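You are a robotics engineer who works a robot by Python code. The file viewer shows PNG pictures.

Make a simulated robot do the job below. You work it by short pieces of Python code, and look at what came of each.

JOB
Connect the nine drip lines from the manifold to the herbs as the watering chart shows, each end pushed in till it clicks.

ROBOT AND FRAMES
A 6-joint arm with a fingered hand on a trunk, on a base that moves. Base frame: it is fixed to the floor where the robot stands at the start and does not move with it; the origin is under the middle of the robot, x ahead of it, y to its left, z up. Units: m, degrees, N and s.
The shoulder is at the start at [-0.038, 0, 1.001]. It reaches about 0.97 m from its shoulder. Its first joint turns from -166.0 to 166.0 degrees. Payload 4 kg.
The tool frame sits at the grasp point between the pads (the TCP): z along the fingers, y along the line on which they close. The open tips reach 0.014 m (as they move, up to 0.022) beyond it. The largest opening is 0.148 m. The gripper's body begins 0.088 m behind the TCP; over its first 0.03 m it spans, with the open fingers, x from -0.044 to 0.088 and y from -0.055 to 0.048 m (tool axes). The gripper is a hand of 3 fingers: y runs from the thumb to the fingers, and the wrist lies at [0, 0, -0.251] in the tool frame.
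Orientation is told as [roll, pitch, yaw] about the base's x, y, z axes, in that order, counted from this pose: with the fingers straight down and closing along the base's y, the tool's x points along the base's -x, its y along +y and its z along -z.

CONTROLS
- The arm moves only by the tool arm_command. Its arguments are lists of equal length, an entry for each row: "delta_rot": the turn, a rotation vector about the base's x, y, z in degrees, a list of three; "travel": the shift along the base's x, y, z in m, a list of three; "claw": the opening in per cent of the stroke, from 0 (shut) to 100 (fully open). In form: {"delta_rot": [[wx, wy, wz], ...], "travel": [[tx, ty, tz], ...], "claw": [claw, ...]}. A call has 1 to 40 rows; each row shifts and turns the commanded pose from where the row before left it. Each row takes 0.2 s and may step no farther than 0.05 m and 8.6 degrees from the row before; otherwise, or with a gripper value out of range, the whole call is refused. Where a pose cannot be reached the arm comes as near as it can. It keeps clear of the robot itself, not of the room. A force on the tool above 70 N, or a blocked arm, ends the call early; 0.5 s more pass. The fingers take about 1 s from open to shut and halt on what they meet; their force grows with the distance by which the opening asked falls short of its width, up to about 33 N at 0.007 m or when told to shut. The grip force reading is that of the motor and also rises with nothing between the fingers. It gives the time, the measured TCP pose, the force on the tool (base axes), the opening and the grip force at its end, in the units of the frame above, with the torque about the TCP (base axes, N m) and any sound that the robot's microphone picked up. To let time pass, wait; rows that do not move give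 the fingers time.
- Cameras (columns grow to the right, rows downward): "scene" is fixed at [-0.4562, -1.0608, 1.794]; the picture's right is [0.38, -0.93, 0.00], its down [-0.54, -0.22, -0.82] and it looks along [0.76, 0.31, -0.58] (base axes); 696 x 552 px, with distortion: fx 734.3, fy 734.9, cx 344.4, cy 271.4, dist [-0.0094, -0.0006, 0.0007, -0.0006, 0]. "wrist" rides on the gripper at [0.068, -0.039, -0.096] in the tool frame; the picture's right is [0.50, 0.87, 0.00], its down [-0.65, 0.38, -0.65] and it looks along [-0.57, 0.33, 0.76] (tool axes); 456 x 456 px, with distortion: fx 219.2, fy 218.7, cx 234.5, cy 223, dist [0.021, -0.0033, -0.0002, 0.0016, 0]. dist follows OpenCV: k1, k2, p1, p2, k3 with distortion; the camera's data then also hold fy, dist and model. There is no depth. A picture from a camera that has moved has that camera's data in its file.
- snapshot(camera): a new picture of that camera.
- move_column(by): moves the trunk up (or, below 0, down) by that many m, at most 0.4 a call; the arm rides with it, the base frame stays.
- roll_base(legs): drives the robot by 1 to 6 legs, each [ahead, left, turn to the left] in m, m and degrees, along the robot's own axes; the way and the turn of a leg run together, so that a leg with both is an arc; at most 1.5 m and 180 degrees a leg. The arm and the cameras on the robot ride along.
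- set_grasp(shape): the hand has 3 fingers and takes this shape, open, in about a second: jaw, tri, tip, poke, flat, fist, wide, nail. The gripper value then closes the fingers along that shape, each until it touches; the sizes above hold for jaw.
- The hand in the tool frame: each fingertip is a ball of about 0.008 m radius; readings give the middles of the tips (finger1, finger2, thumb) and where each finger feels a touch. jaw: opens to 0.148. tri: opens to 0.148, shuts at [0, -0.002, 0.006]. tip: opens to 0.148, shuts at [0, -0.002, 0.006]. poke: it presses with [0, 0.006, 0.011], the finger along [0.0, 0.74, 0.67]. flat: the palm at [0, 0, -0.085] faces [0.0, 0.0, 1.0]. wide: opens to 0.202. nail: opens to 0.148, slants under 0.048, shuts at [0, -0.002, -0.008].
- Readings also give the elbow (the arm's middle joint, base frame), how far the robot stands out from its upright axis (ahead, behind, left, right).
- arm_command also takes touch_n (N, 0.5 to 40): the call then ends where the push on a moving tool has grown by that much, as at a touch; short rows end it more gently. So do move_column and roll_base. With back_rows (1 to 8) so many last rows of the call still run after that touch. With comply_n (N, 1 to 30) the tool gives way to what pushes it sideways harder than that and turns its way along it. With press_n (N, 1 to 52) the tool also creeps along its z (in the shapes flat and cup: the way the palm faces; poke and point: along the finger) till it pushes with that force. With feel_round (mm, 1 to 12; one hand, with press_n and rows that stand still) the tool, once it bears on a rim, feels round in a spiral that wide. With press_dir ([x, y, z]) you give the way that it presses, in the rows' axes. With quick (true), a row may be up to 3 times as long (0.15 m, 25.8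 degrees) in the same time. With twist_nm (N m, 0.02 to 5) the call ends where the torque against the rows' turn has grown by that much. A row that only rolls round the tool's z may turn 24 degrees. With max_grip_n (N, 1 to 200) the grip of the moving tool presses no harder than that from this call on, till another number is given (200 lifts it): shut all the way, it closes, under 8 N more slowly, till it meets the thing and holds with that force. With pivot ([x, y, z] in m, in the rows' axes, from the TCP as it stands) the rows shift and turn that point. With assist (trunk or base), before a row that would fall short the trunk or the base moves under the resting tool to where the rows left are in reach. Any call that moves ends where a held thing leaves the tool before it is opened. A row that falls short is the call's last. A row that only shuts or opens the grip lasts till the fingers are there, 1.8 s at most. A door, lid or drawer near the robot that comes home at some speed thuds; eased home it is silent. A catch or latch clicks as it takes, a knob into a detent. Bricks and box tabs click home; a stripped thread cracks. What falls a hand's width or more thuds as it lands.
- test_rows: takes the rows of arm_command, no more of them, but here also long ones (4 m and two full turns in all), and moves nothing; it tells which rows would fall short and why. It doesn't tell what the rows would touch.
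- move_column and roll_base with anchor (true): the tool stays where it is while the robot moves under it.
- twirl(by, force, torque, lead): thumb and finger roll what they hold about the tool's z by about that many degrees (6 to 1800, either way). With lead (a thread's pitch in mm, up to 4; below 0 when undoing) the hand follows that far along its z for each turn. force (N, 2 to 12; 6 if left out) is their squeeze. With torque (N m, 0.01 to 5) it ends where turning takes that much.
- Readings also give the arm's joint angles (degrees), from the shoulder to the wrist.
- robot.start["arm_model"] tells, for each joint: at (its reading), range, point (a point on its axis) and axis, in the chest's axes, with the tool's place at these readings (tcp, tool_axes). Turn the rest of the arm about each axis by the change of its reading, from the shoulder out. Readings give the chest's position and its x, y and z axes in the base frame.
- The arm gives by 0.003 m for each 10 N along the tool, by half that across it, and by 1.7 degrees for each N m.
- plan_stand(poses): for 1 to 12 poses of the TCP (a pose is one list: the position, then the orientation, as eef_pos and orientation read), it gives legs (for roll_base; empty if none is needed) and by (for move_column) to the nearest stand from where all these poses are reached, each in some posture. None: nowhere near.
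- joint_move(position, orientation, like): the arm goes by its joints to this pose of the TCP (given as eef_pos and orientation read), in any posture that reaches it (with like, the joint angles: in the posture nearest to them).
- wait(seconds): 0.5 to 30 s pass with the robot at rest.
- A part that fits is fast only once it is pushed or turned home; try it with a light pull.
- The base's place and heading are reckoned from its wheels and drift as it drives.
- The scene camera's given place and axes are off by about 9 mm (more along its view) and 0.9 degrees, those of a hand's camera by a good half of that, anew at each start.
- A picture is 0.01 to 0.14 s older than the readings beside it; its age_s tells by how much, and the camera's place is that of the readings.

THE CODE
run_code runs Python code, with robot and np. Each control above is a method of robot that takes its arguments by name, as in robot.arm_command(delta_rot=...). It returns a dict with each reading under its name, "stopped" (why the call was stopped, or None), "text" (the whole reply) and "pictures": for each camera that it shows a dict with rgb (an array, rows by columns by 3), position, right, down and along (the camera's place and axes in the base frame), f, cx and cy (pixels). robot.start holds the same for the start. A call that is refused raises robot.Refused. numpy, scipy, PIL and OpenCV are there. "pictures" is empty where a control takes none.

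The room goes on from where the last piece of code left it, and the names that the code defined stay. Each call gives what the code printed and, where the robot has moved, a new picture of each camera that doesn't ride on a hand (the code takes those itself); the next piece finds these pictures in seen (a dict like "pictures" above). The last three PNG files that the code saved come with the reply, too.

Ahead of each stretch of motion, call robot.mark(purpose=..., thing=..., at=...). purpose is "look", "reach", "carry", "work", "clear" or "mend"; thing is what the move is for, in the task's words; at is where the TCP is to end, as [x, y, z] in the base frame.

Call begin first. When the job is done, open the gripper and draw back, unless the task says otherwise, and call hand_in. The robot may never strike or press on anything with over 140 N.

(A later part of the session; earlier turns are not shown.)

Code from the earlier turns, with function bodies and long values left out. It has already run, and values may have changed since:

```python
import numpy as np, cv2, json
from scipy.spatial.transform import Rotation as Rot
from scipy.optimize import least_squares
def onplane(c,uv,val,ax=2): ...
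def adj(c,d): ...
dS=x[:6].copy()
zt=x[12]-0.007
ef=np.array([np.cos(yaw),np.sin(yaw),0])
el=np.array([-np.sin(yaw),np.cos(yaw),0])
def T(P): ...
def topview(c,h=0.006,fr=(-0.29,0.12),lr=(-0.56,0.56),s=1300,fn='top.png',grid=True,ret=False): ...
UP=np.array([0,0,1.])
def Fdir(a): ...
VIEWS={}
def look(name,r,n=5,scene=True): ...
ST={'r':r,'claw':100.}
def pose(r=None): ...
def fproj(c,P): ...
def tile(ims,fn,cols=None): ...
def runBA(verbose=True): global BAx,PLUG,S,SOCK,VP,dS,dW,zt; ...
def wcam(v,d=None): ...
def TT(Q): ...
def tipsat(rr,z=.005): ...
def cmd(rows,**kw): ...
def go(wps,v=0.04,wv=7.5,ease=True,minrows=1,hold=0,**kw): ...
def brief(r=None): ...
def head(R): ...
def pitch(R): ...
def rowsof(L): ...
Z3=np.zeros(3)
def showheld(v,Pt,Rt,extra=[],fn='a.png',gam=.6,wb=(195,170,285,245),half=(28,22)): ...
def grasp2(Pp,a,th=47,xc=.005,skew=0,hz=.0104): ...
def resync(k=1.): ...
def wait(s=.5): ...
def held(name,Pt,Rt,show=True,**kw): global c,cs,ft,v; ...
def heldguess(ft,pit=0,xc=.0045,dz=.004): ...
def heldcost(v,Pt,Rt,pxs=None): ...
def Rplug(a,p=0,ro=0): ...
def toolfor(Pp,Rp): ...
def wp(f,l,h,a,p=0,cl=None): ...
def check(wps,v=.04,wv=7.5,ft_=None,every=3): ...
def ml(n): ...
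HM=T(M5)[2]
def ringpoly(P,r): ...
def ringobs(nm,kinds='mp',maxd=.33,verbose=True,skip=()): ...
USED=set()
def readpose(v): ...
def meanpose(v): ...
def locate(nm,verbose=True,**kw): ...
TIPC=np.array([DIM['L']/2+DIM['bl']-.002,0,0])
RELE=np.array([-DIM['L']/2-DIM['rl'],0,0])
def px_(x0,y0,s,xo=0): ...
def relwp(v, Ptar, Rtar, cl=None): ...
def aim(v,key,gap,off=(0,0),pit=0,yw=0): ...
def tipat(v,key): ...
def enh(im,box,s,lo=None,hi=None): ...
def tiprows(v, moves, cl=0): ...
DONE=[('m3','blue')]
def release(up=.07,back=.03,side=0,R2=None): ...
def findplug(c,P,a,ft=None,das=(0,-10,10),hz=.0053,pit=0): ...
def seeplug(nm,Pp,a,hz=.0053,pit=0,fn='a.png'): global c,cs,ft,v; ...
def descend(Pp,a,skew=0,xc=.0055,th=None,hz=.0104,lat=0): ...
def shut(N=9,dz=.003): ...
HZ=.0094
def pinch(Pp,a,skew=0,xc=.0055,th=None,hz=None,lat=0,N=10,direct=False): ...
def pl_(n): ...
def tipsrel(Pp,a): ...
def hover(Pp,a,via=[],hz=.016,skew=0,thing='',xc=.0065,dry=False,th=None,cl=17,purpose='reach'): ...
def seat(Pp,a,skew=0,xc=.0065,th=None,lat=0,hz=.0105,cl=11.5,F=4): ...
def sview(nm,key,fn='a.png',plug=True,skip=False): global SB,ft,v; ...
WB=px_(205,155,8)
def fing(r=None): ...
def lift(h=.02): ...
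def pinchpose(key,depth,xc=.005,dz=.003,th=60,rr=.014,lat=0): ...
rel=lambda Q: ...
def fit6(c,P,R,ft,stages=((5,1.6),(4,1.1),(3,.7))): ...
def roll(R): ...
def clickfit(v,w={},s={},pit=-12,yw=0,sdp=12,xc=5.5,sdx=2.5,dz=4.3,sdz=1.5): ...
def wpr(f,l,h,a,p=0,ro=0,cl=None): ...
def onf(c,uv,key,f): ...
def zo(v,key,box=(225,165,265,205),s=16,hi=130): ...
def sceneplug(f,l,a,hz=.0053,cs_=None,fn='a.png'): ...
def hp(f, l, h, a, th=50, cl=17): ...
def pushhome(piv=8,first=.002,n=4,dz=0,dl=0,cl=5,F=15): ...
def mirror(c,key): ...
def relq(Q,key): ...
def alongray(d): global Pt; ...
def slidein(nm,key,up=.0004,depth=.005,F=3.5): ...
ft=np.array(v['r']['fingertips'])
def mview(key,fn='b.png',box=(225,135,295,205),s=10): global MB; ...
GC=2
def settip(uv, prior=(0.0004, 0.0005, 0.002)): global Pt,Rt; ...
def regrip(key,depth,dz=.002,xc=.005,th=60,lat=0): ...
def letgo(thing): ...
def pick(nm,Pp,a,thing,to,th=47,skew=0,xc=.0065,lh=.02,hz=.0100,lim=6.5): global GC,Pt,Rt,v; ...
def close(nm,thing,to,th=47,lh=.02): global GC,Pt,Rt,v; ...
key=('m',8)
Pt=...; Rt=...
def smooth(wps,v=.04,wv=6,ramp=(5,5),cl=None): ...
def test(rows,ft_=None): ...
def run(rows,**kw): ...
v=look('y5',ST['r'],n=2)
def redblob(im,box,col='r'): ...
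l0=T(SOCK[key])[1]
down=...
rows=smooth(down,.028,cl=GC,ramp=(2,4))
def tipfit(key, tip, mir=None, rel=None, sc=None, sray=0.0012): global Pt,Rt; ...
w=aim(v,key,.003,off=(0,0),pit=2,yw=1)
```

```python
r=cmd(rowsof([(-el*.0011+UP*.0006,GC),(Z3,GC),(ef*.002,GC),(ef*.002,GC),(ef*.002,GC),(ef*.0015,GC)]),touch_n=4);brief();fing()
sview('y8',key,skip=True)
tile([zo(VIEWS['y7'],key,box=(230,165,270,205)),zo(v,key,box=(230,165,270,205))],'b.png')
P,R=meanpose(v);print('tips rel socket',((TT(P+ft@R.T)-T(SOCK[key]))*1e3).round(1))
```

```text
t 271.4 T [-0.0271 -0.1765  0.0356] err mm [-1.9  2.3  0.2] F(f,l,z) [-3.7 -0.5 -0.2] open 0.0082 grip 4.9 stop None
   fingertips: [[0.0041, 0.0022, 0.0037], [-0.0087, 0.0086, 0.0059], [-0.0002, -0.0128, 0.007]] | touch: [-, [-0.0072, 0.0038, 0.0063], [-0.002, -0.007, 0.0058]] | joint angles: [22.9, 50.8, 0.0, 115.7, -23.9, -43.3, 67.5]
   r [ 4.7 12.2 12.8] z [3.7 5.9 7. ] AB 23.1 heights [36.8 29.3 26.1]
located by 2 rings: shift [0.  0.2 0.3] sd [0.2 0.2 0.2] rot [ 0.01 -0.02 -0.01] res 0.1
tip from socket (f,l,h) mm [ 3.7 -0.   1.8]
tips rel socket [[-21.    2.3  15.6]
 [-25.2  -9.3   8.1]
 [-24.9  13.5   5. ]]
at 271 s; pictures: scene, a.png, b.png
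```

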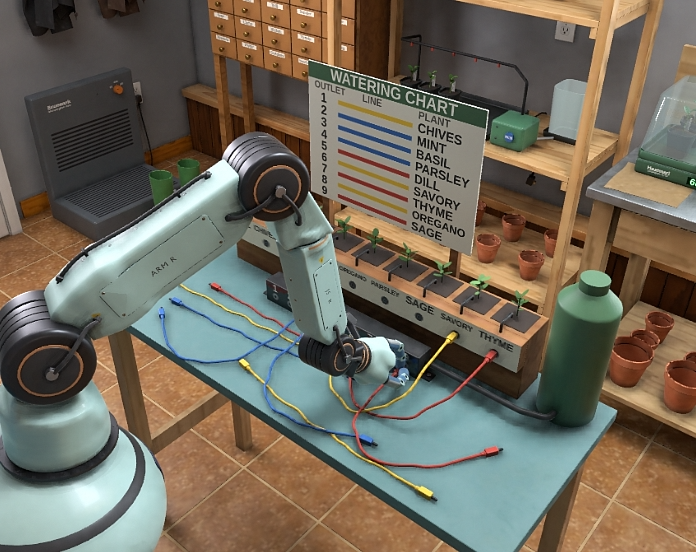

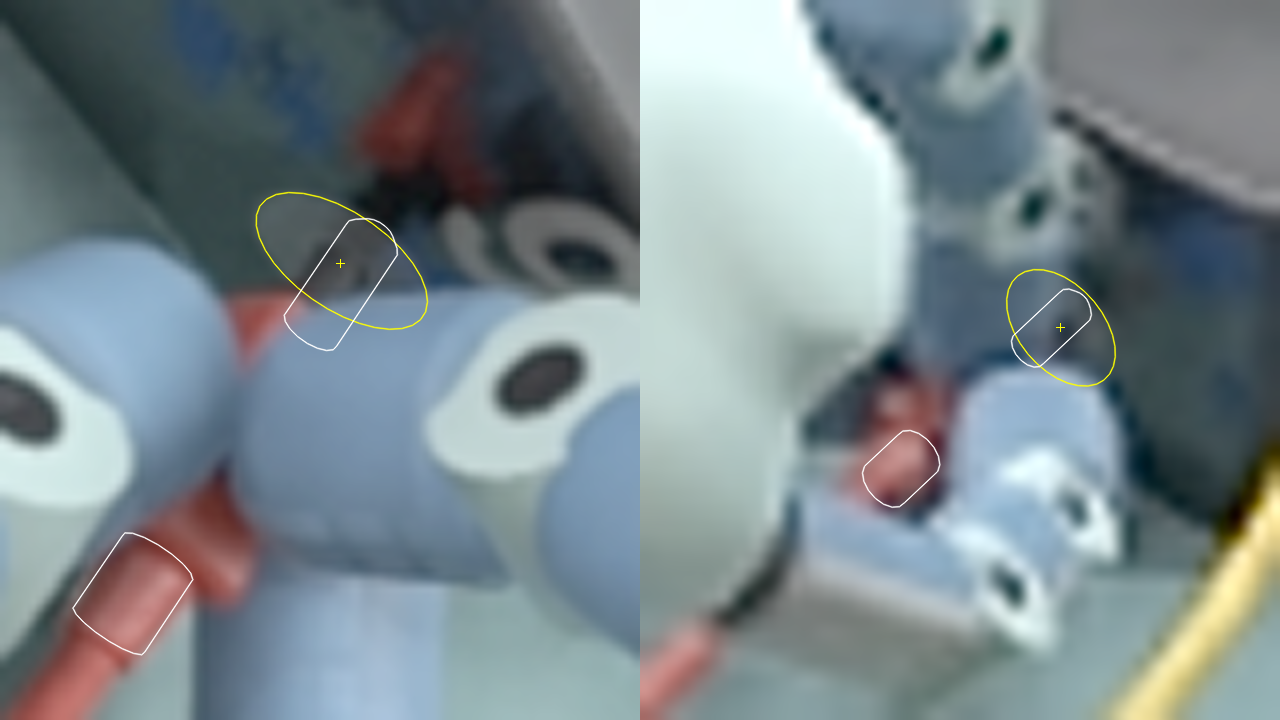

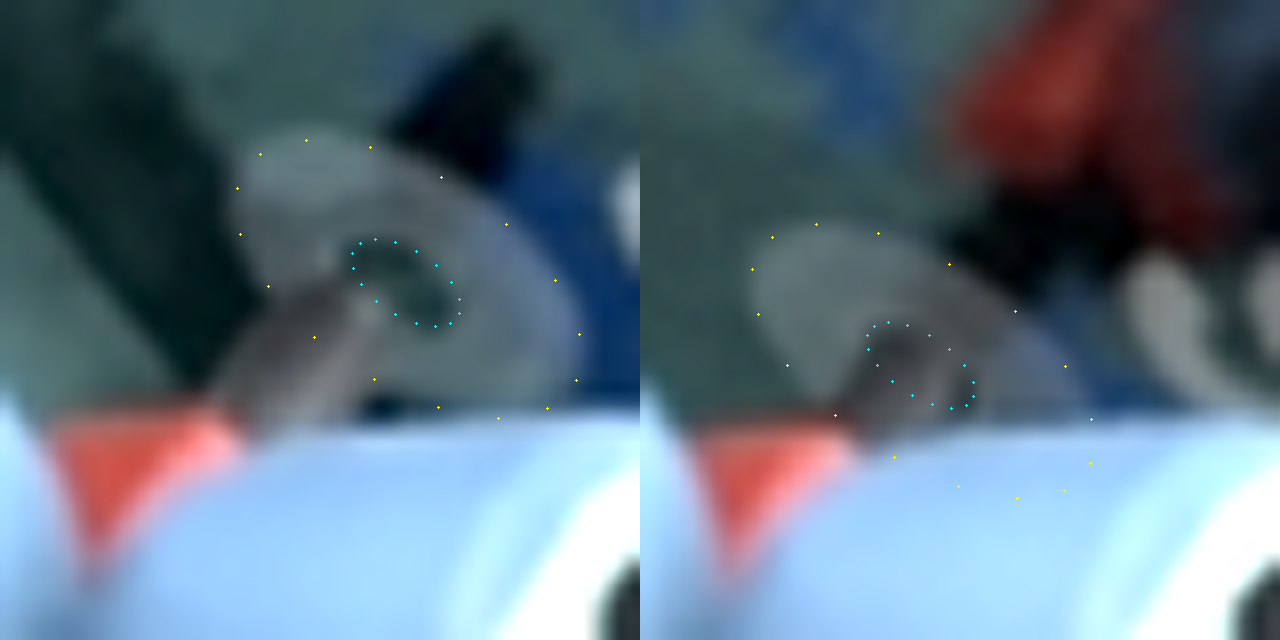

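```python
def pushhome(piv=4,first=.002,n=3,dz=-.0015,dl=0,F=14,G=10):
    P,R=pose(ST['r']);ft=np.array(ST['r']['fingertips']);ab=R@((ft[1]+ft[2])/2);L=[];cl=ST['claw']
    for i in range(2):
        w=-el*piv/2;ab2=Rot.from_rotvec(w,degrees=True).apply(ab);L.append((ab-ab2+ef*first/2+UP*dz/2+el*dl/2,cl,w));ab=ab2
    r=cmd(rowsof(L+[(ef*.003,cl)]*n),touch_n=F,max_grip_n=G);brief();fing();return r
def after(nm):
    sview(nm,key,skip=True,plug=False)
    P,R=meanpose(v);print('tips rel socket',((TT(P+ft@R.T)-T(SOCK[key]))*1e3).round(1).tolist())
    topview(adj(v['s'],dS),fn='top.png')
r=pushhome(piv=3,dl=-.001);after('y9')
```

```text
t 272.8 T [-0.021  -0.1776  0.0331] err mm [-6.2  3.6 -0.7] F(f,l,z) [-14.2   0.9   6. ] open 0.0084 grip 9.9 stop None
   fingertips: [[0.0029, 0.0022, 0.0007], [-0.0087, 0.0086, 0.0059], [-0.0003, -0.0113, 0.0061]] | touch: [[-0.0013, 0.0028, 0.009], [-0.0069, 0.0037, 0.0054], [-0.0021, -0.0063, 0.0061]] | joint angles: [22.8, 52.6, 0.0, 115.1, -22.2, -47.2, 66.3]
   r [ 3.6 12.2 11.3] z [0.7 5.9 6.1] AB 21.6 heights [35.6 26.9 24.8]
located by 2 rings: shift [-1.2  0.2  0.7] sd [0.2 0.2 0.2] rot [-0.02 -0.01  0.02] res 0.1
tip from socket (f,l,h) mm [ 9.5 -1.1  1.3]
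tips rel socket [[-18.9, 1.1, 14.8], [-19.7, -10.2, 6.1], [-19.5, 11.3, 4.0]]
at 273 s; pictures: scene, a.png, top.png
```

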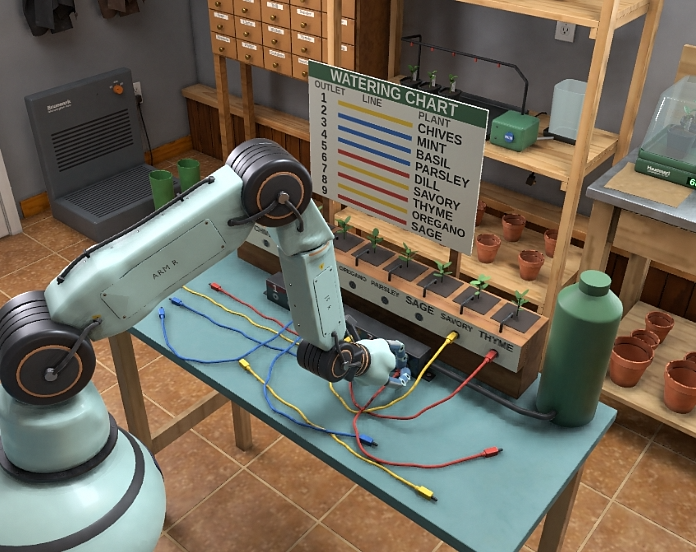

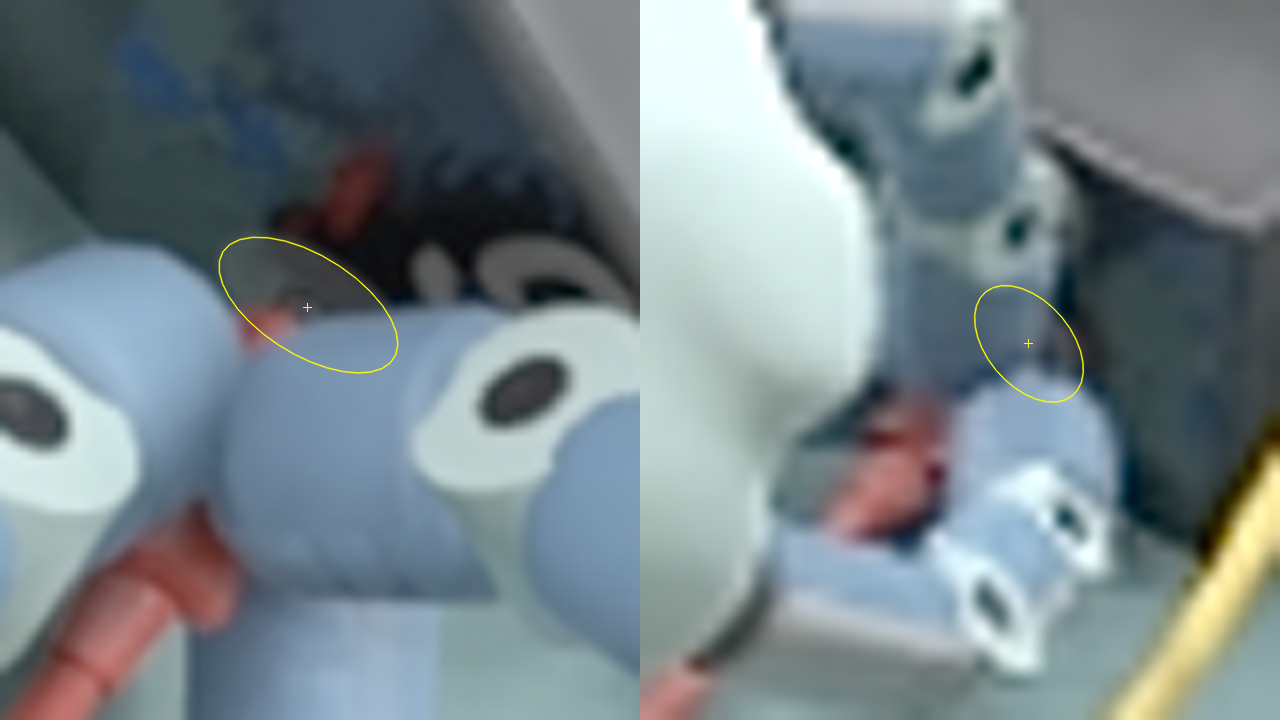

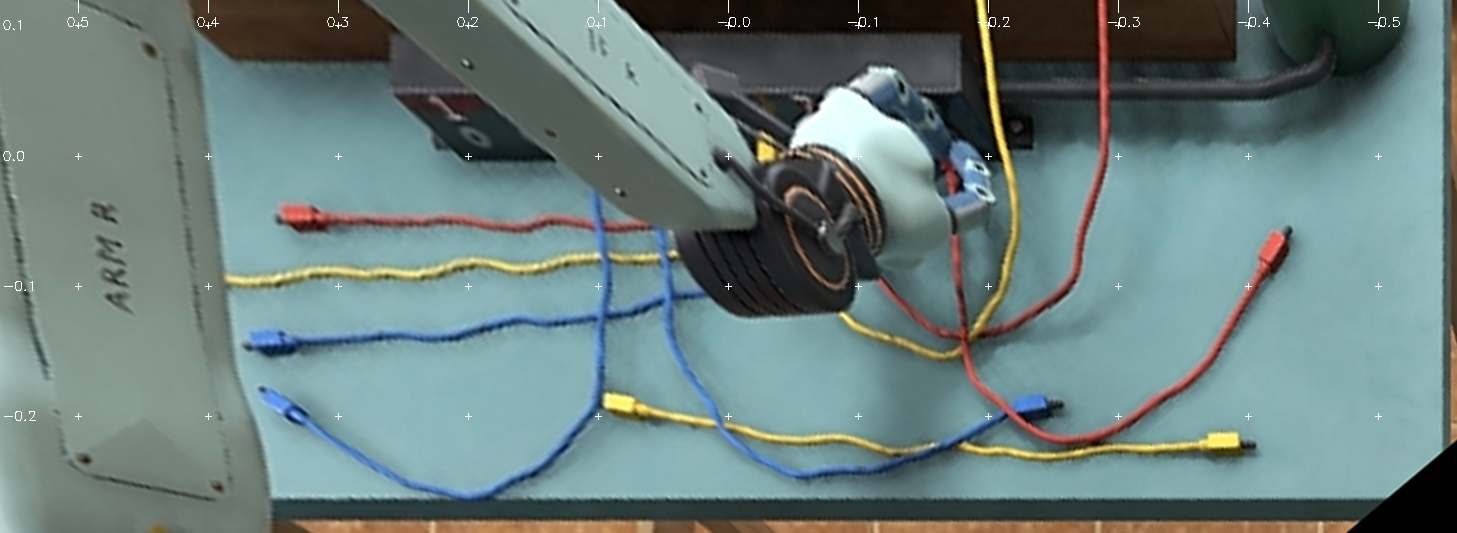

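```python
r=cmd(rowsof([(UP*.0015+ef*.001,GC),(ef*.002,GC),(ef*.002,GC)]),touch_n=8,max_grip_n=13);brief();fing();after('y10')
```

```text
t 273.6 T [-0.0163 -0.1766  0.0343] err mm [-6.2  4.6 -1. ] F(f,l,z) [-13.7   1.4   4.6] open 0.0084 grip 13.2 stop None
   fingertips: [[0.0016, 0.0019, 0.0004], [-0.0087, 0.0086, 0.0059], [-0.0003, -0.0113, 0.0061]] | touch: [[-0.0026, 0.003, 0.009], [-0.0071, 0.0053, 0.0043], [-0.002, -0.0063, 0.0066]] | joint angles: [22.5, 52.5, 0.0, 114.4, -22.2, -46.3, 66.7] | heard: snap
   r [ 2.3 12.2 11.3] z [0.4 5.9 6.1] AB 21.6 heights [35.9 28.1 26. ]
located by 2 rings: shift [-0.5 -0.1  0.8] sd [0.2 0.2 0.2] rot [-0.01 -0.01  0.01] res 0.0
tip from socket (f,l,h) mm [14.2 -0.6  2.6]
tips rel socket [[-15.2, 1.2, 15.3], [-15.0, -9.7, 7.5], [-14.8, 11.8, 5.4]]
at 274 s; pictures: scene, a.png, top.png
```

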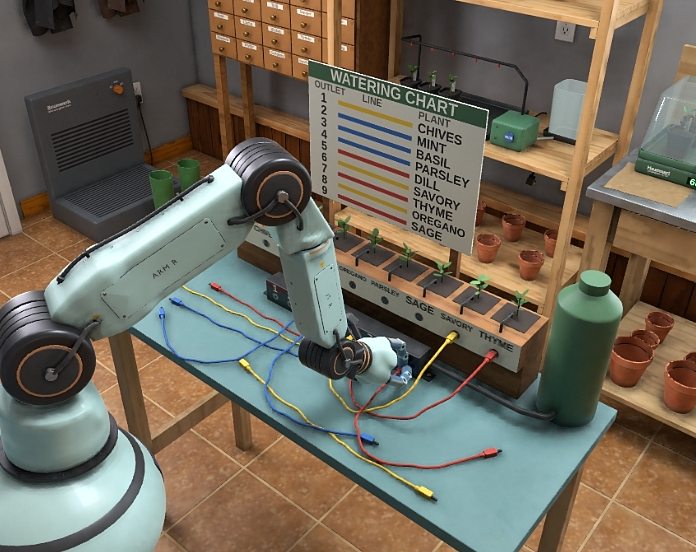

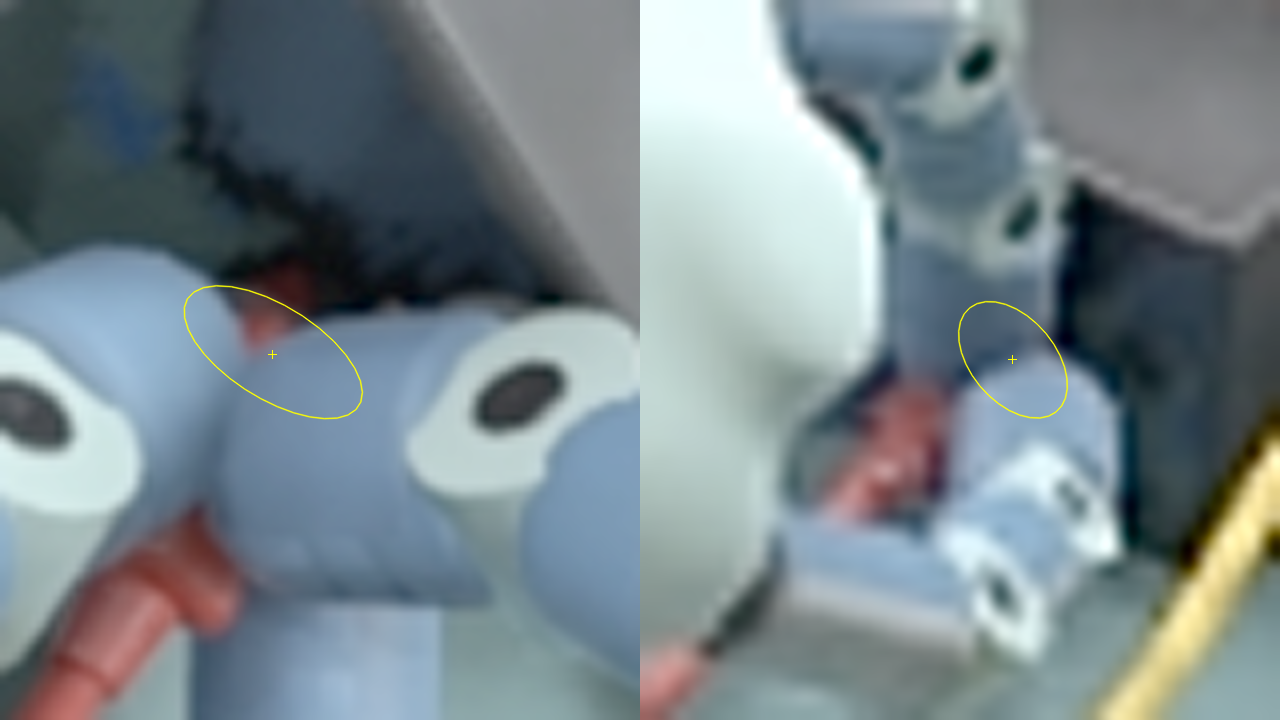

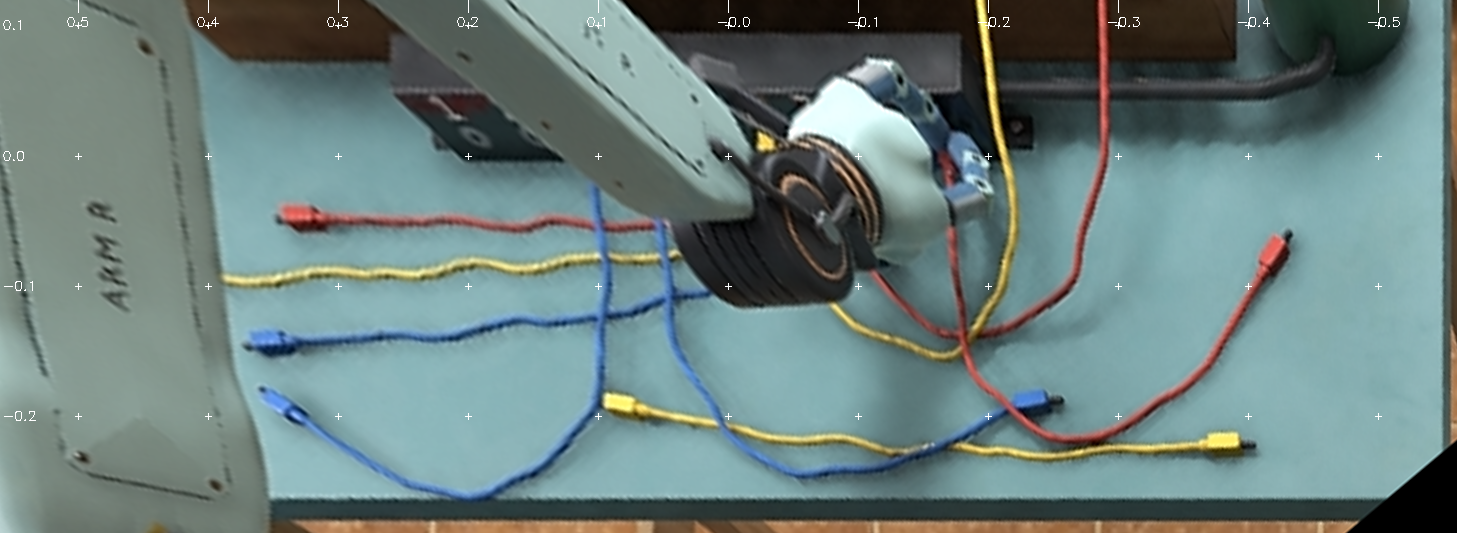

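```python
USED.add(key);DONE.append('outlet 9 red')
def hover2(Pp,a,via,thing,th=53,hz=.014,skew=0,xc=.0065,cl=17,v_=.045):
    Pg,Rg=grasp2(Pp,a,th,xc,skew,HZ);wps=via+[(Pg+UP*(hz+.035)-Fdir(a)*.004,Rg,cl),(Pg+UP*hz,Rg,cl)]
    rows=smooth(wps,v_,wv=7.8,ramp=(1.5,3))
    if not test(rows,tipsat(.021)): print('NOT RUN');return False
    robot.mark(purpose='reach',thing=thing,at=list(Pg));run(rows);return True
Pp,a=sceneplug(-.141,.353,90,cs_=adj(v['s'],dS),fn='b.png')
Pp=Pp+el*.002-ef*.001
via=[hp(-.042,-.178,.07,2,57,16),hp(-.07,-.08,.14,20,55),hp(-.12,.22,.13,72,53)]
r=letgo('red line at outlet 9')
if hover2(Pp,a,via,'left plug of the last loose blue line (line 2)'):
    Pp,a=seeplug('z1',Pp,a);q=tipsrel(Pp,a)
```

```text
plug [-0.1439  0.3507  0.0053] head 91.1 e 10.9
t 275.1 T [-0.0324 -0.1787  0.0334] err mm [-2.5  1.3 -1.9] F(f,l,z) [ 0.4 -0.3 -0.2] open 0.0228 grip 0.0 stop None
   fingertips: [[0.0144, 0.0097, 0.0042], [-0.0175, 0.01, 0.0055], [-0.0001, -0.0188, 0.0067]] | joint angles: [23.4, 52.1, 0.0, 117.2, -22.3, -49.0, 65.6]
   r [17.3 20.2 18.8] z [4.2 5.5 6.7] AB 33.7 heights [44.8 21.9 21.9]
rows 17 min [-17.  33.   0. 102. -92. -51.  67.] max [ 29.  55.   0. 130. -28. -48.  88.] step 11.9 {'man': (14.1, 'f12', 1), 'table': (13.5, 'f22', 17)}
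every row is in reach
t 279.0 T [-0.1445  0.3508  0.0346] err mm [0.6 2.5 0.5] F(f,l,z) [ 0.2 -1.   0.4] open 0.0252 grip 0.0 stop None
   fingertips: [[0.0177, 0.01, 0.0066], [-0.0184, 0.0103, 0.0059], [-0.0004, -0.0191, 0.0063]] | joint angles: [-17.2, 55.2, 0.0, 101.8, -89.3, -48.7, 83.5]
   r [20.3 21.1 19.1] z [6.6 5.9 6.3] AB 34.5 heights [46.8 22.2 23.2]
plug [-0.145   0.3548  0.0053] head 96.2 e 6.7 shift [-0.1  2.1  0. ]
tips rel plug [[13.6, -1.7, 42.2], [-7.3, -17.7, 17.5], [-3.3, 16.5, 18.5]]
at 279 s; pictures: scene, b.png, a.png
```

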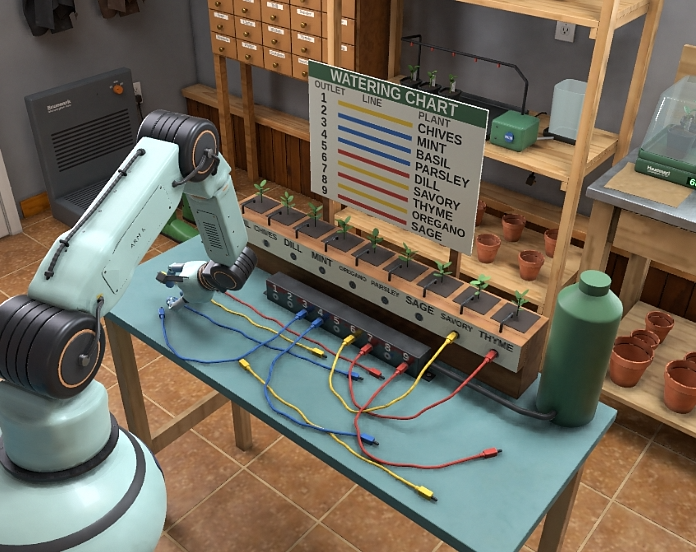

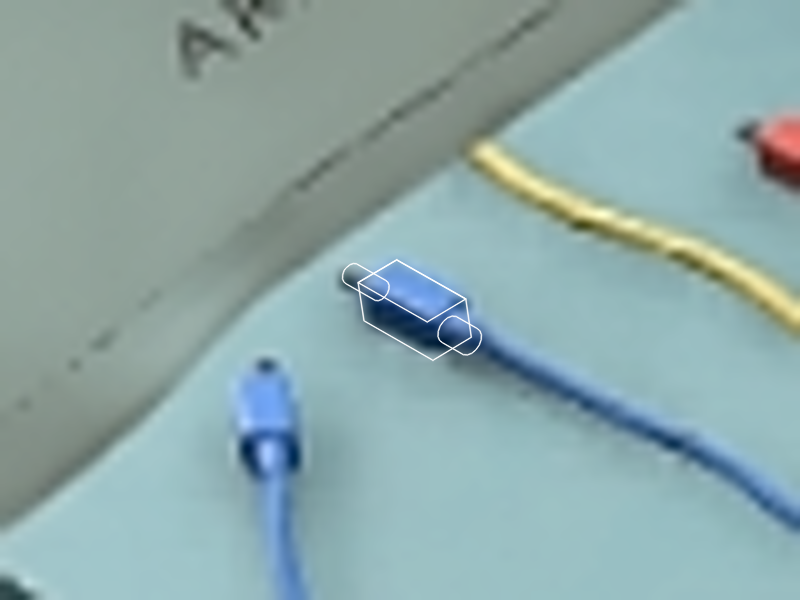

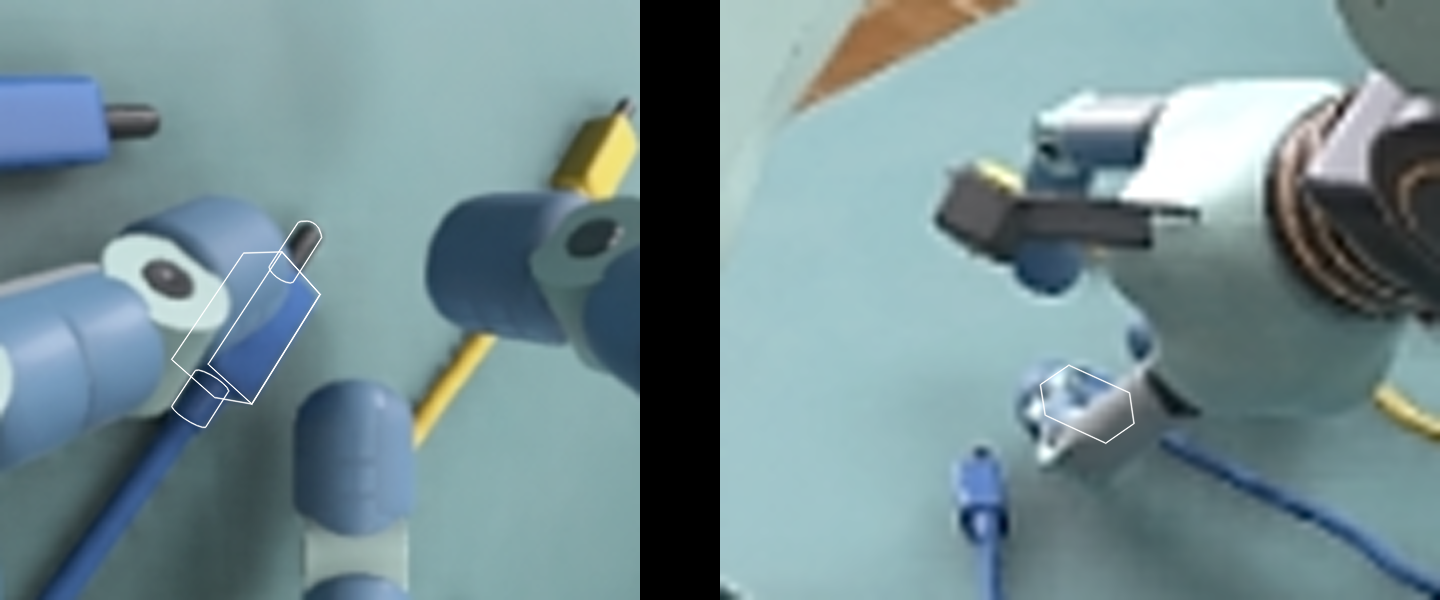

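```python
key=('m',1)
pick('z2',Pp,a,'blue line to outlet 2',key,th=53,skew=-1)
```

```text
t 281.4 T [-0.1455  0.3481  0.0178] err mm [0. 0. 0.] F(f,l,z) [-0.3 -0.2  2.2] open 0.0175 grip 0.8 stop None
   fingertips: [[0.0138, 0.0074, 0.0059], [-0.012, 0.0095, 0.0054], [0.0004, -0.014, 0.0047]] | touch: [-, [-0.0136, 0.0053, 0.007], [-0.0042, -0.0121, 0.0122]] | joint angles: [-16.4, 58.5, 0.0, 97.6, -94.7, -50.6, 84.8]
   r [15.7 15.3 14. ] z [5.9 5.4 4.7] AB 26.6 heights [26.8  9.8  9.9]
tips rel plug [[7.5, 0.7, 21.0], [-6.0, -13.5, 4.0], [-6.7, 13.1, 4.1]]
t 282.6 T [-0.1453  0.3482  0.0173] err mm [0.3 0.  1.7] F(f,l,z) [-3.3 -0.5  8. ] open 0.0159 grip 4.9 stop None
   fingertips: [[0.0079, 0.0043, 0.0029], [-0.0102, 0.0078, 0.0055], [0.0003, -0.0123, 0.0051]] | touch: [-, [-0.0082, 0.0033, 0.0052], [-0.0036, -0.0109, 0.0099]] | joint angles: [-16.4, 58.7, 0.0, 97.5, -94.9, -50.7, 85.0]
   r [ 9.  12.8 12.3] z [2.9 5.5 5.1] AB 22.7 heights [22.8  9.8  9.8]
t 283.8 T [-0.1453  0.3488  0.0344] err mm [ 0.4  0.6 -1.2] F(f,l,z) [ 0.7 -0.2 -1.4] open 0.0167 grip 3.7 stop None
   fingertips: [[0.0111, 0.006, 0.004], [-0.0126, 0.0066, 0.0046], [0.0007, -0.0156, 0.0044]] | touch: [-, [-0.0083, 0.0004, 0.0056], [-0.0033, -0.0089, 0.0057]] | joint angles: [-16.4, 56.2, 0.0, 99.0, -95.4, -50.5, 85.9]
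   r [12.6 14.2 15.6] z [4.  4.6 4.4] AB 25.9 heights [42.1 25.4 26.3]
fit e 11.1 [-0.7243 -0.3821] in hand [ 6.6 -1.2 -3.7] rpy [ 2.1  5.  -2.1] tips [  5.5   2.   21.2  -6.1 -11.1   5.2  -6.8  14.8   5.1]
held at [-0.1446  0.3539  0.0204] head 93.2 pitch 0.9 roll 2.2
at 284 s; pictures: scene, a.png
```

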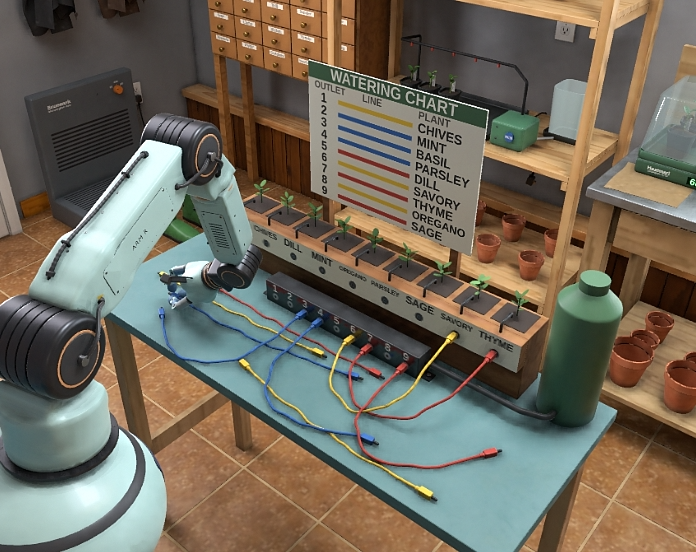

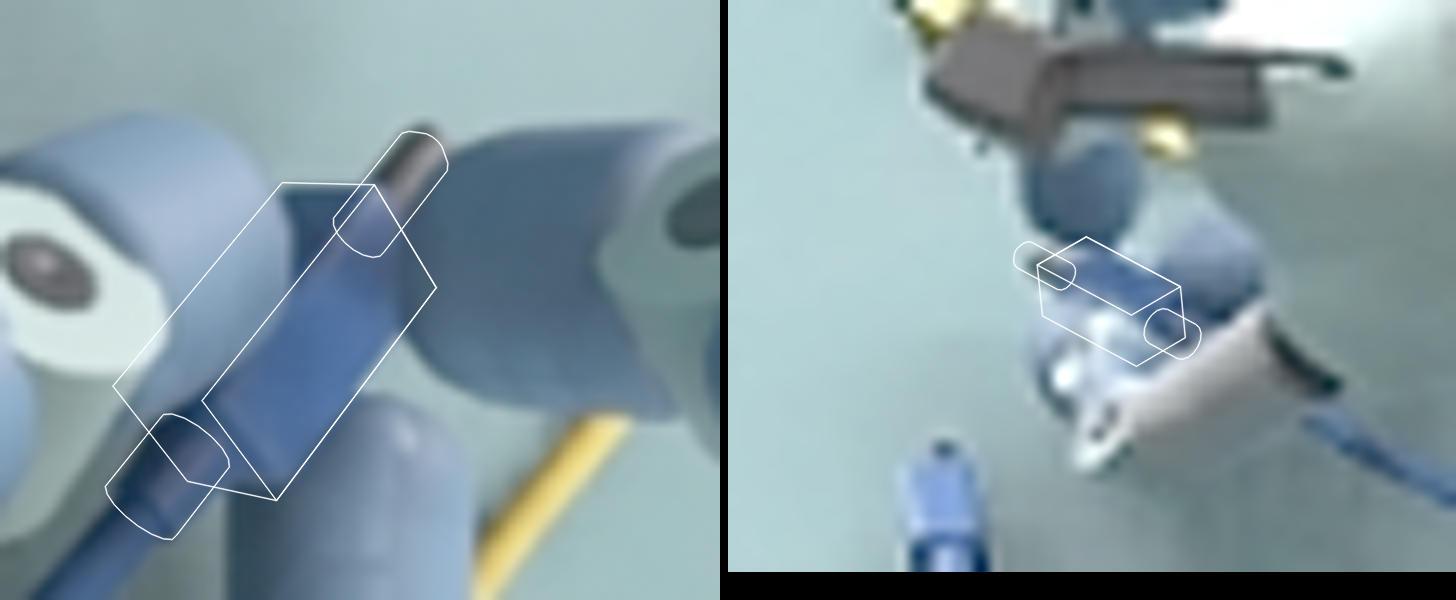

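```python
resync()
pull=[wpr(-.135,.47,.04,90,0),wpr(-.125,.59,.06,85,3),wpr(-.10,.60,.20,68,16),wpr(-.095,.545,.40,45,27),wpr(-.105,.50,.495,30,30)]
rows=smooth(pull,.028,cl=GC,ramp=(2,5))
if test(rows):
    robot.mark(purpose='carry',thing='blue line to outlet 2 (drawn out from under the other lines)',at=list(pull[-1][0]));r=run(rows)
    v=look('z3',ST['r'],n=2);cs=adj(v['s'],dS);showheld(v,Pt,Rt)
```

```text
rows 28 min [-55.  14.   0.  79. -95. -50.  18.] max [-18.  61.   0. 107.  45. -32. 104.] step 10.1 {'table': (18.1, 'f22', 1)}
every row is in reach
t 289.8 T [-0.1145  0.4953  0.5055] err mm [ 1.1 -0.2  1.3] F(f,l,z) [ 0.6  0.3 -0.1] open 0.0158 grip 3.0 stop None
   fingertips: [[0.0111, 0.006, 0.004], [-0.0119, 0.0083, 0.005], [-0.0005, -0.0127, 0.0051]] | touch: [-, [-0.0094, 0.0023, 0.0049], [-0.0034, -0.0078, 0.0051]] | joint angles: [-55.1, 13.7, 0.0, 106.9, 44.5, -36.1, 18.1]
   r [12.6 14.5 12.7] z [4.  5.  5.1] AB 23.9 heights [517.5 499.2 497.8]
held at [-0.1042  0.5006  0.4954] head 30.0 pitch 30.2 roll 0.0
at 292 s; pictures: scene, a.png
```

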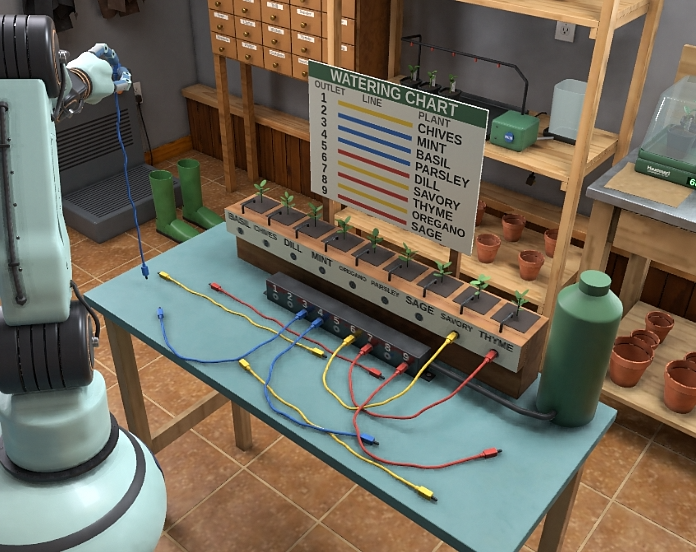

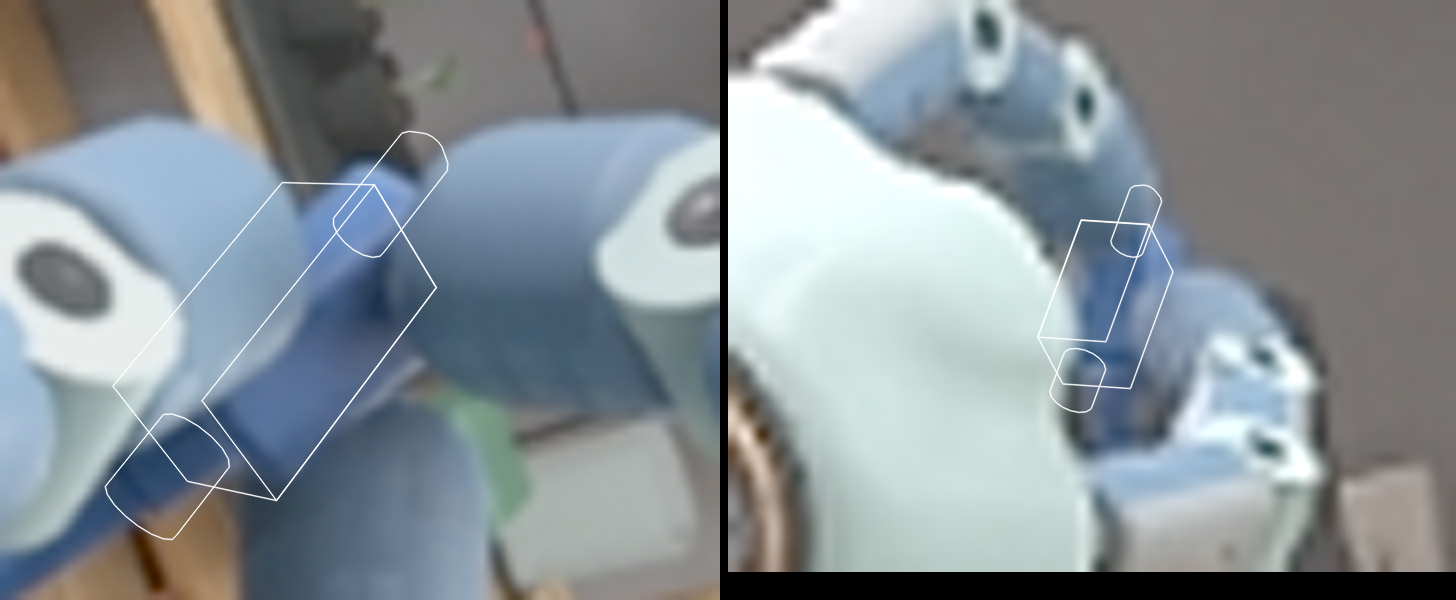

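```python
im=robot.snapshot(camera='scene')['pictures']['scene']['rgb'];u=redblob(im,(130,255,158,290),'b');print(u,T(onplane(cs,u,zt+.035)).round(3))
topview(dict(cs,rgb=im),fn='top.png')
l0=T(SOCK[key])[1];resync()
down=[wpr(-.112,.48,.45,28,28),wpr(-.108,.42,.395,24,24),wpr(-.10,.32,.305,16,17),wpr(-.088,.205,.19,7,9),wpr(-.065,.143,.08,1,2),wpr(-.036,l0,HM+.002,0,0)]
rows=smooth(down,.028,cl=GC,ramp=(2,4));ok=test(rows)
```

```text
(np.int64(143), np.int64(268)) [-0.132  0.478  0.035]
rows 25 min [-55.  14.   0. 108.  20. -52.  19.] max [-19.  50.   0. 137.  44. -37.  55.] step 3.7 {'man': (21.8, 'f12', 25), 'table': (19.7, 'th2', 25)}
every row is in reach
at 293 s; pictures: scene, top.png
```

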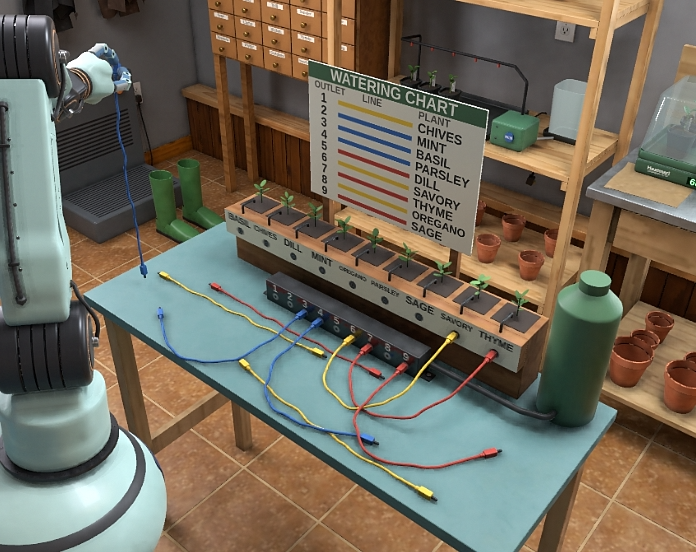

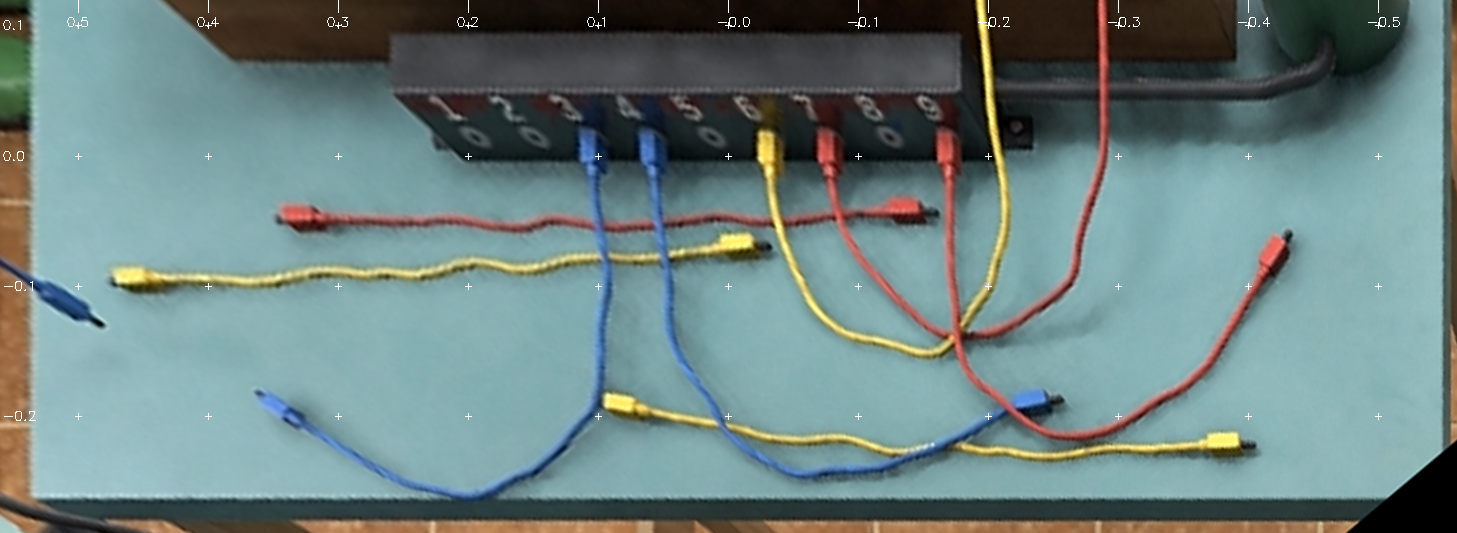

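```python
down=[wpr(-.13,.487,.457,28,28),wpr(-.122,.42,.395,24,24),wpr(-.108,.32,.305,16,17),wpr(-.09,.205,.19,7,9),wpr(-.065,.143,.08,1,2),wpr(-.036,l0,HM+.002,0,0)]
rows=smooth(down,.028,cl=GC,ramp=(2,4))
if test(rows):
    robot.mark(purpose='carry',thing='blue line to outlet 2',at=list(down[-1][0]));r=run(rows,max_grip_n=7)
    sview('z4',key);topview(adj(v['s'],dS),fn='top.png')
```

```text
rows 25 min [-57.  13.   0. 108.  20. -52.  18.] max [-19.  50.   0. 137.  47. -37.  55.] step 3.8 {'man': (21.8, 'f12', 25), 'table': (19.7, 'th2', 25)}
every row is in reach
t 298.6 T [-0.0418  0.1375  0.0379] err mm [0.2 1.9 0.7] F(f,l,z) [-0.7  0.6  0.3] open 0.0157 grip 4.8 stop None
   fingertips: [[0.0105, 0.0066, 0.0038], [-0.0111, 0.0072, 0.0051], [-0.0005, -0.0127, 0.0051]] | touch: [[0.0104, 0.0017, 0.0116], [-0.0089, 0.003, 0.0052], [-0.0031, -0.0081, 0.0048]] | joint angles: [-18.9, 50.0, 0.0, 121.9, 19.7, -49.7, 55.3]
   r [12.4 13.2 12.7] z [3.8 5.1 5.1] AB 22.5 heights [45.3 30.2 29.2]
located by 5 rings: shift [-0.3 -1.3  0.3] sd [0.2 0.2 0.2] rot [-0.02  0.08  0.08] res 0.5
tip from socket (f,l,h) mm [-14.1   0.2   2.4]
at 299 s; pictures: scene, a.png, top.png
```

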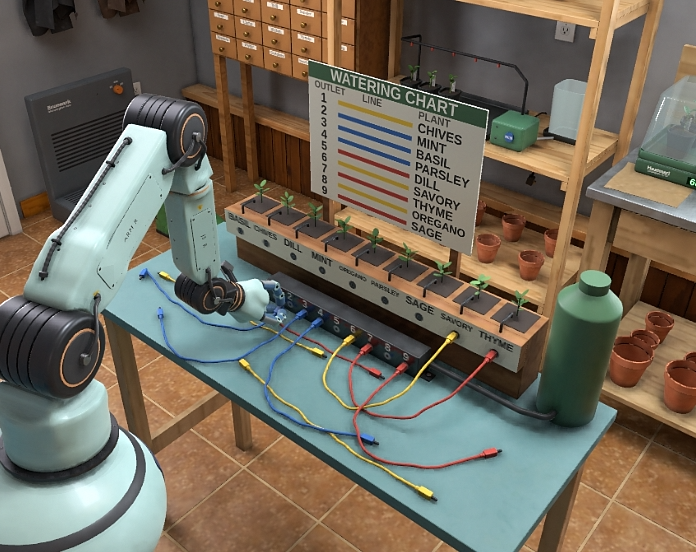

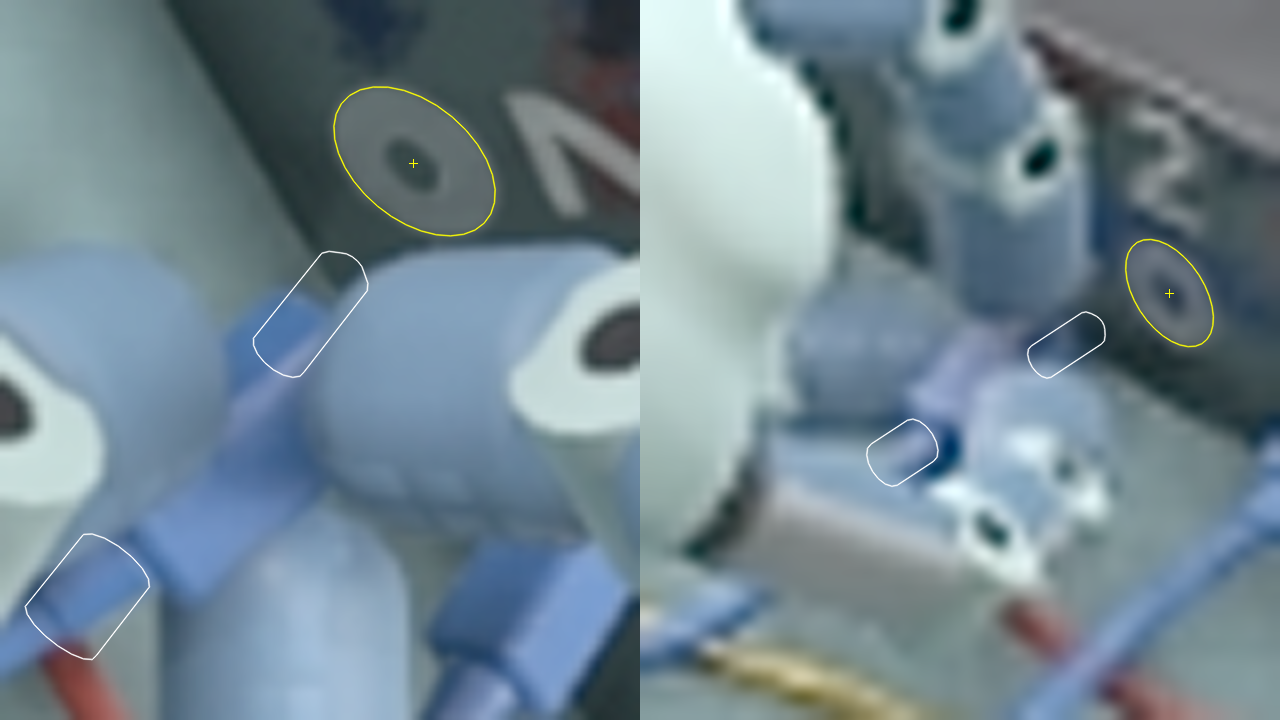

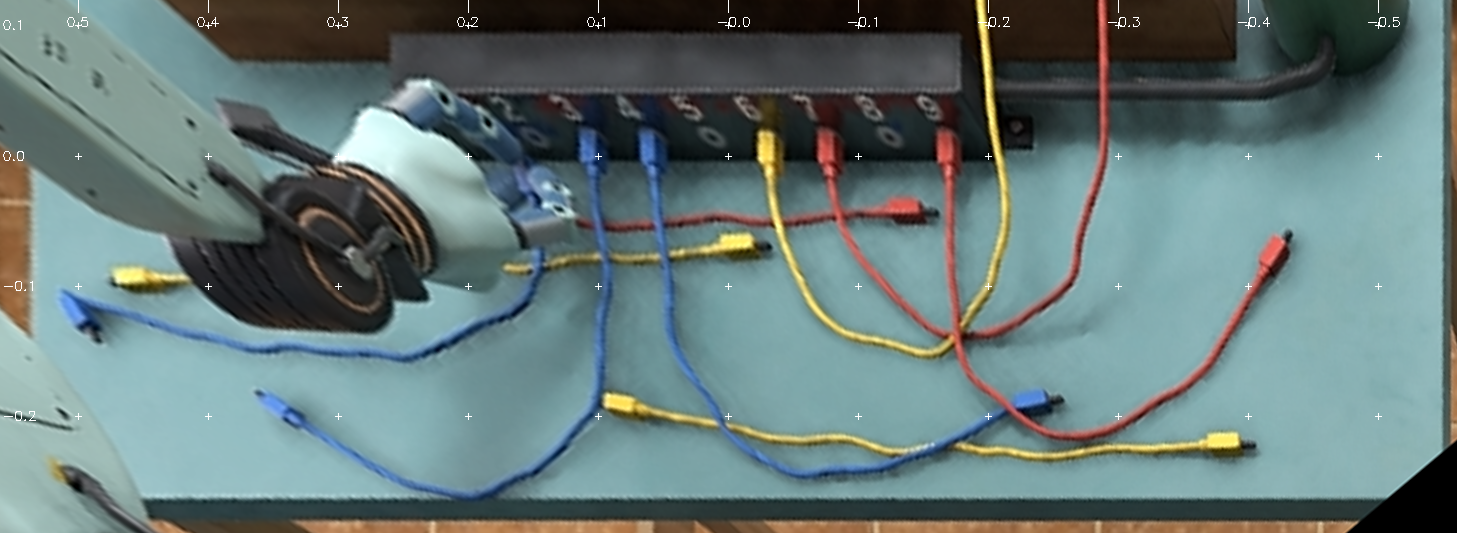

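```python
Pt1,Rt1=clickfit(v,w=dict(rel=WB(50,615),rrt=WB(190,600),rlt=WB(135,525),flb=WB(278,290)),s=dict(ax=SB(905,462)),xc=6,sdx=2,pit=10,sdp=15,dz=5,sdz=1.2)
showheld(v,Pt1,Rt1,wb=(200,170,280,245))
cs=adj(v['s'],dS)
tile([enh(v['w']['rgb'],(200,140,310,250),6,hi=190),enh(v['s']['rgb'],(125,255,185,315),11,hi=230)],'b.png')
```

```text
xc,lat,dz,yaw,pitch,roll [ 6.2 -1.   4.5 -2.3 11.7  6.5] res [ 0.1 -0.1 -0.4 -0.4  0.1  1.1  1.1 -1.1  0.2  1.4 -1.  -0.4 -0.5  0.  -0.1]
held at [-0.0356  0.1346  0.0269] head 0.3 pitch 16.6 roll 4.3
at 299 s; pictures: a.png, b.png
```

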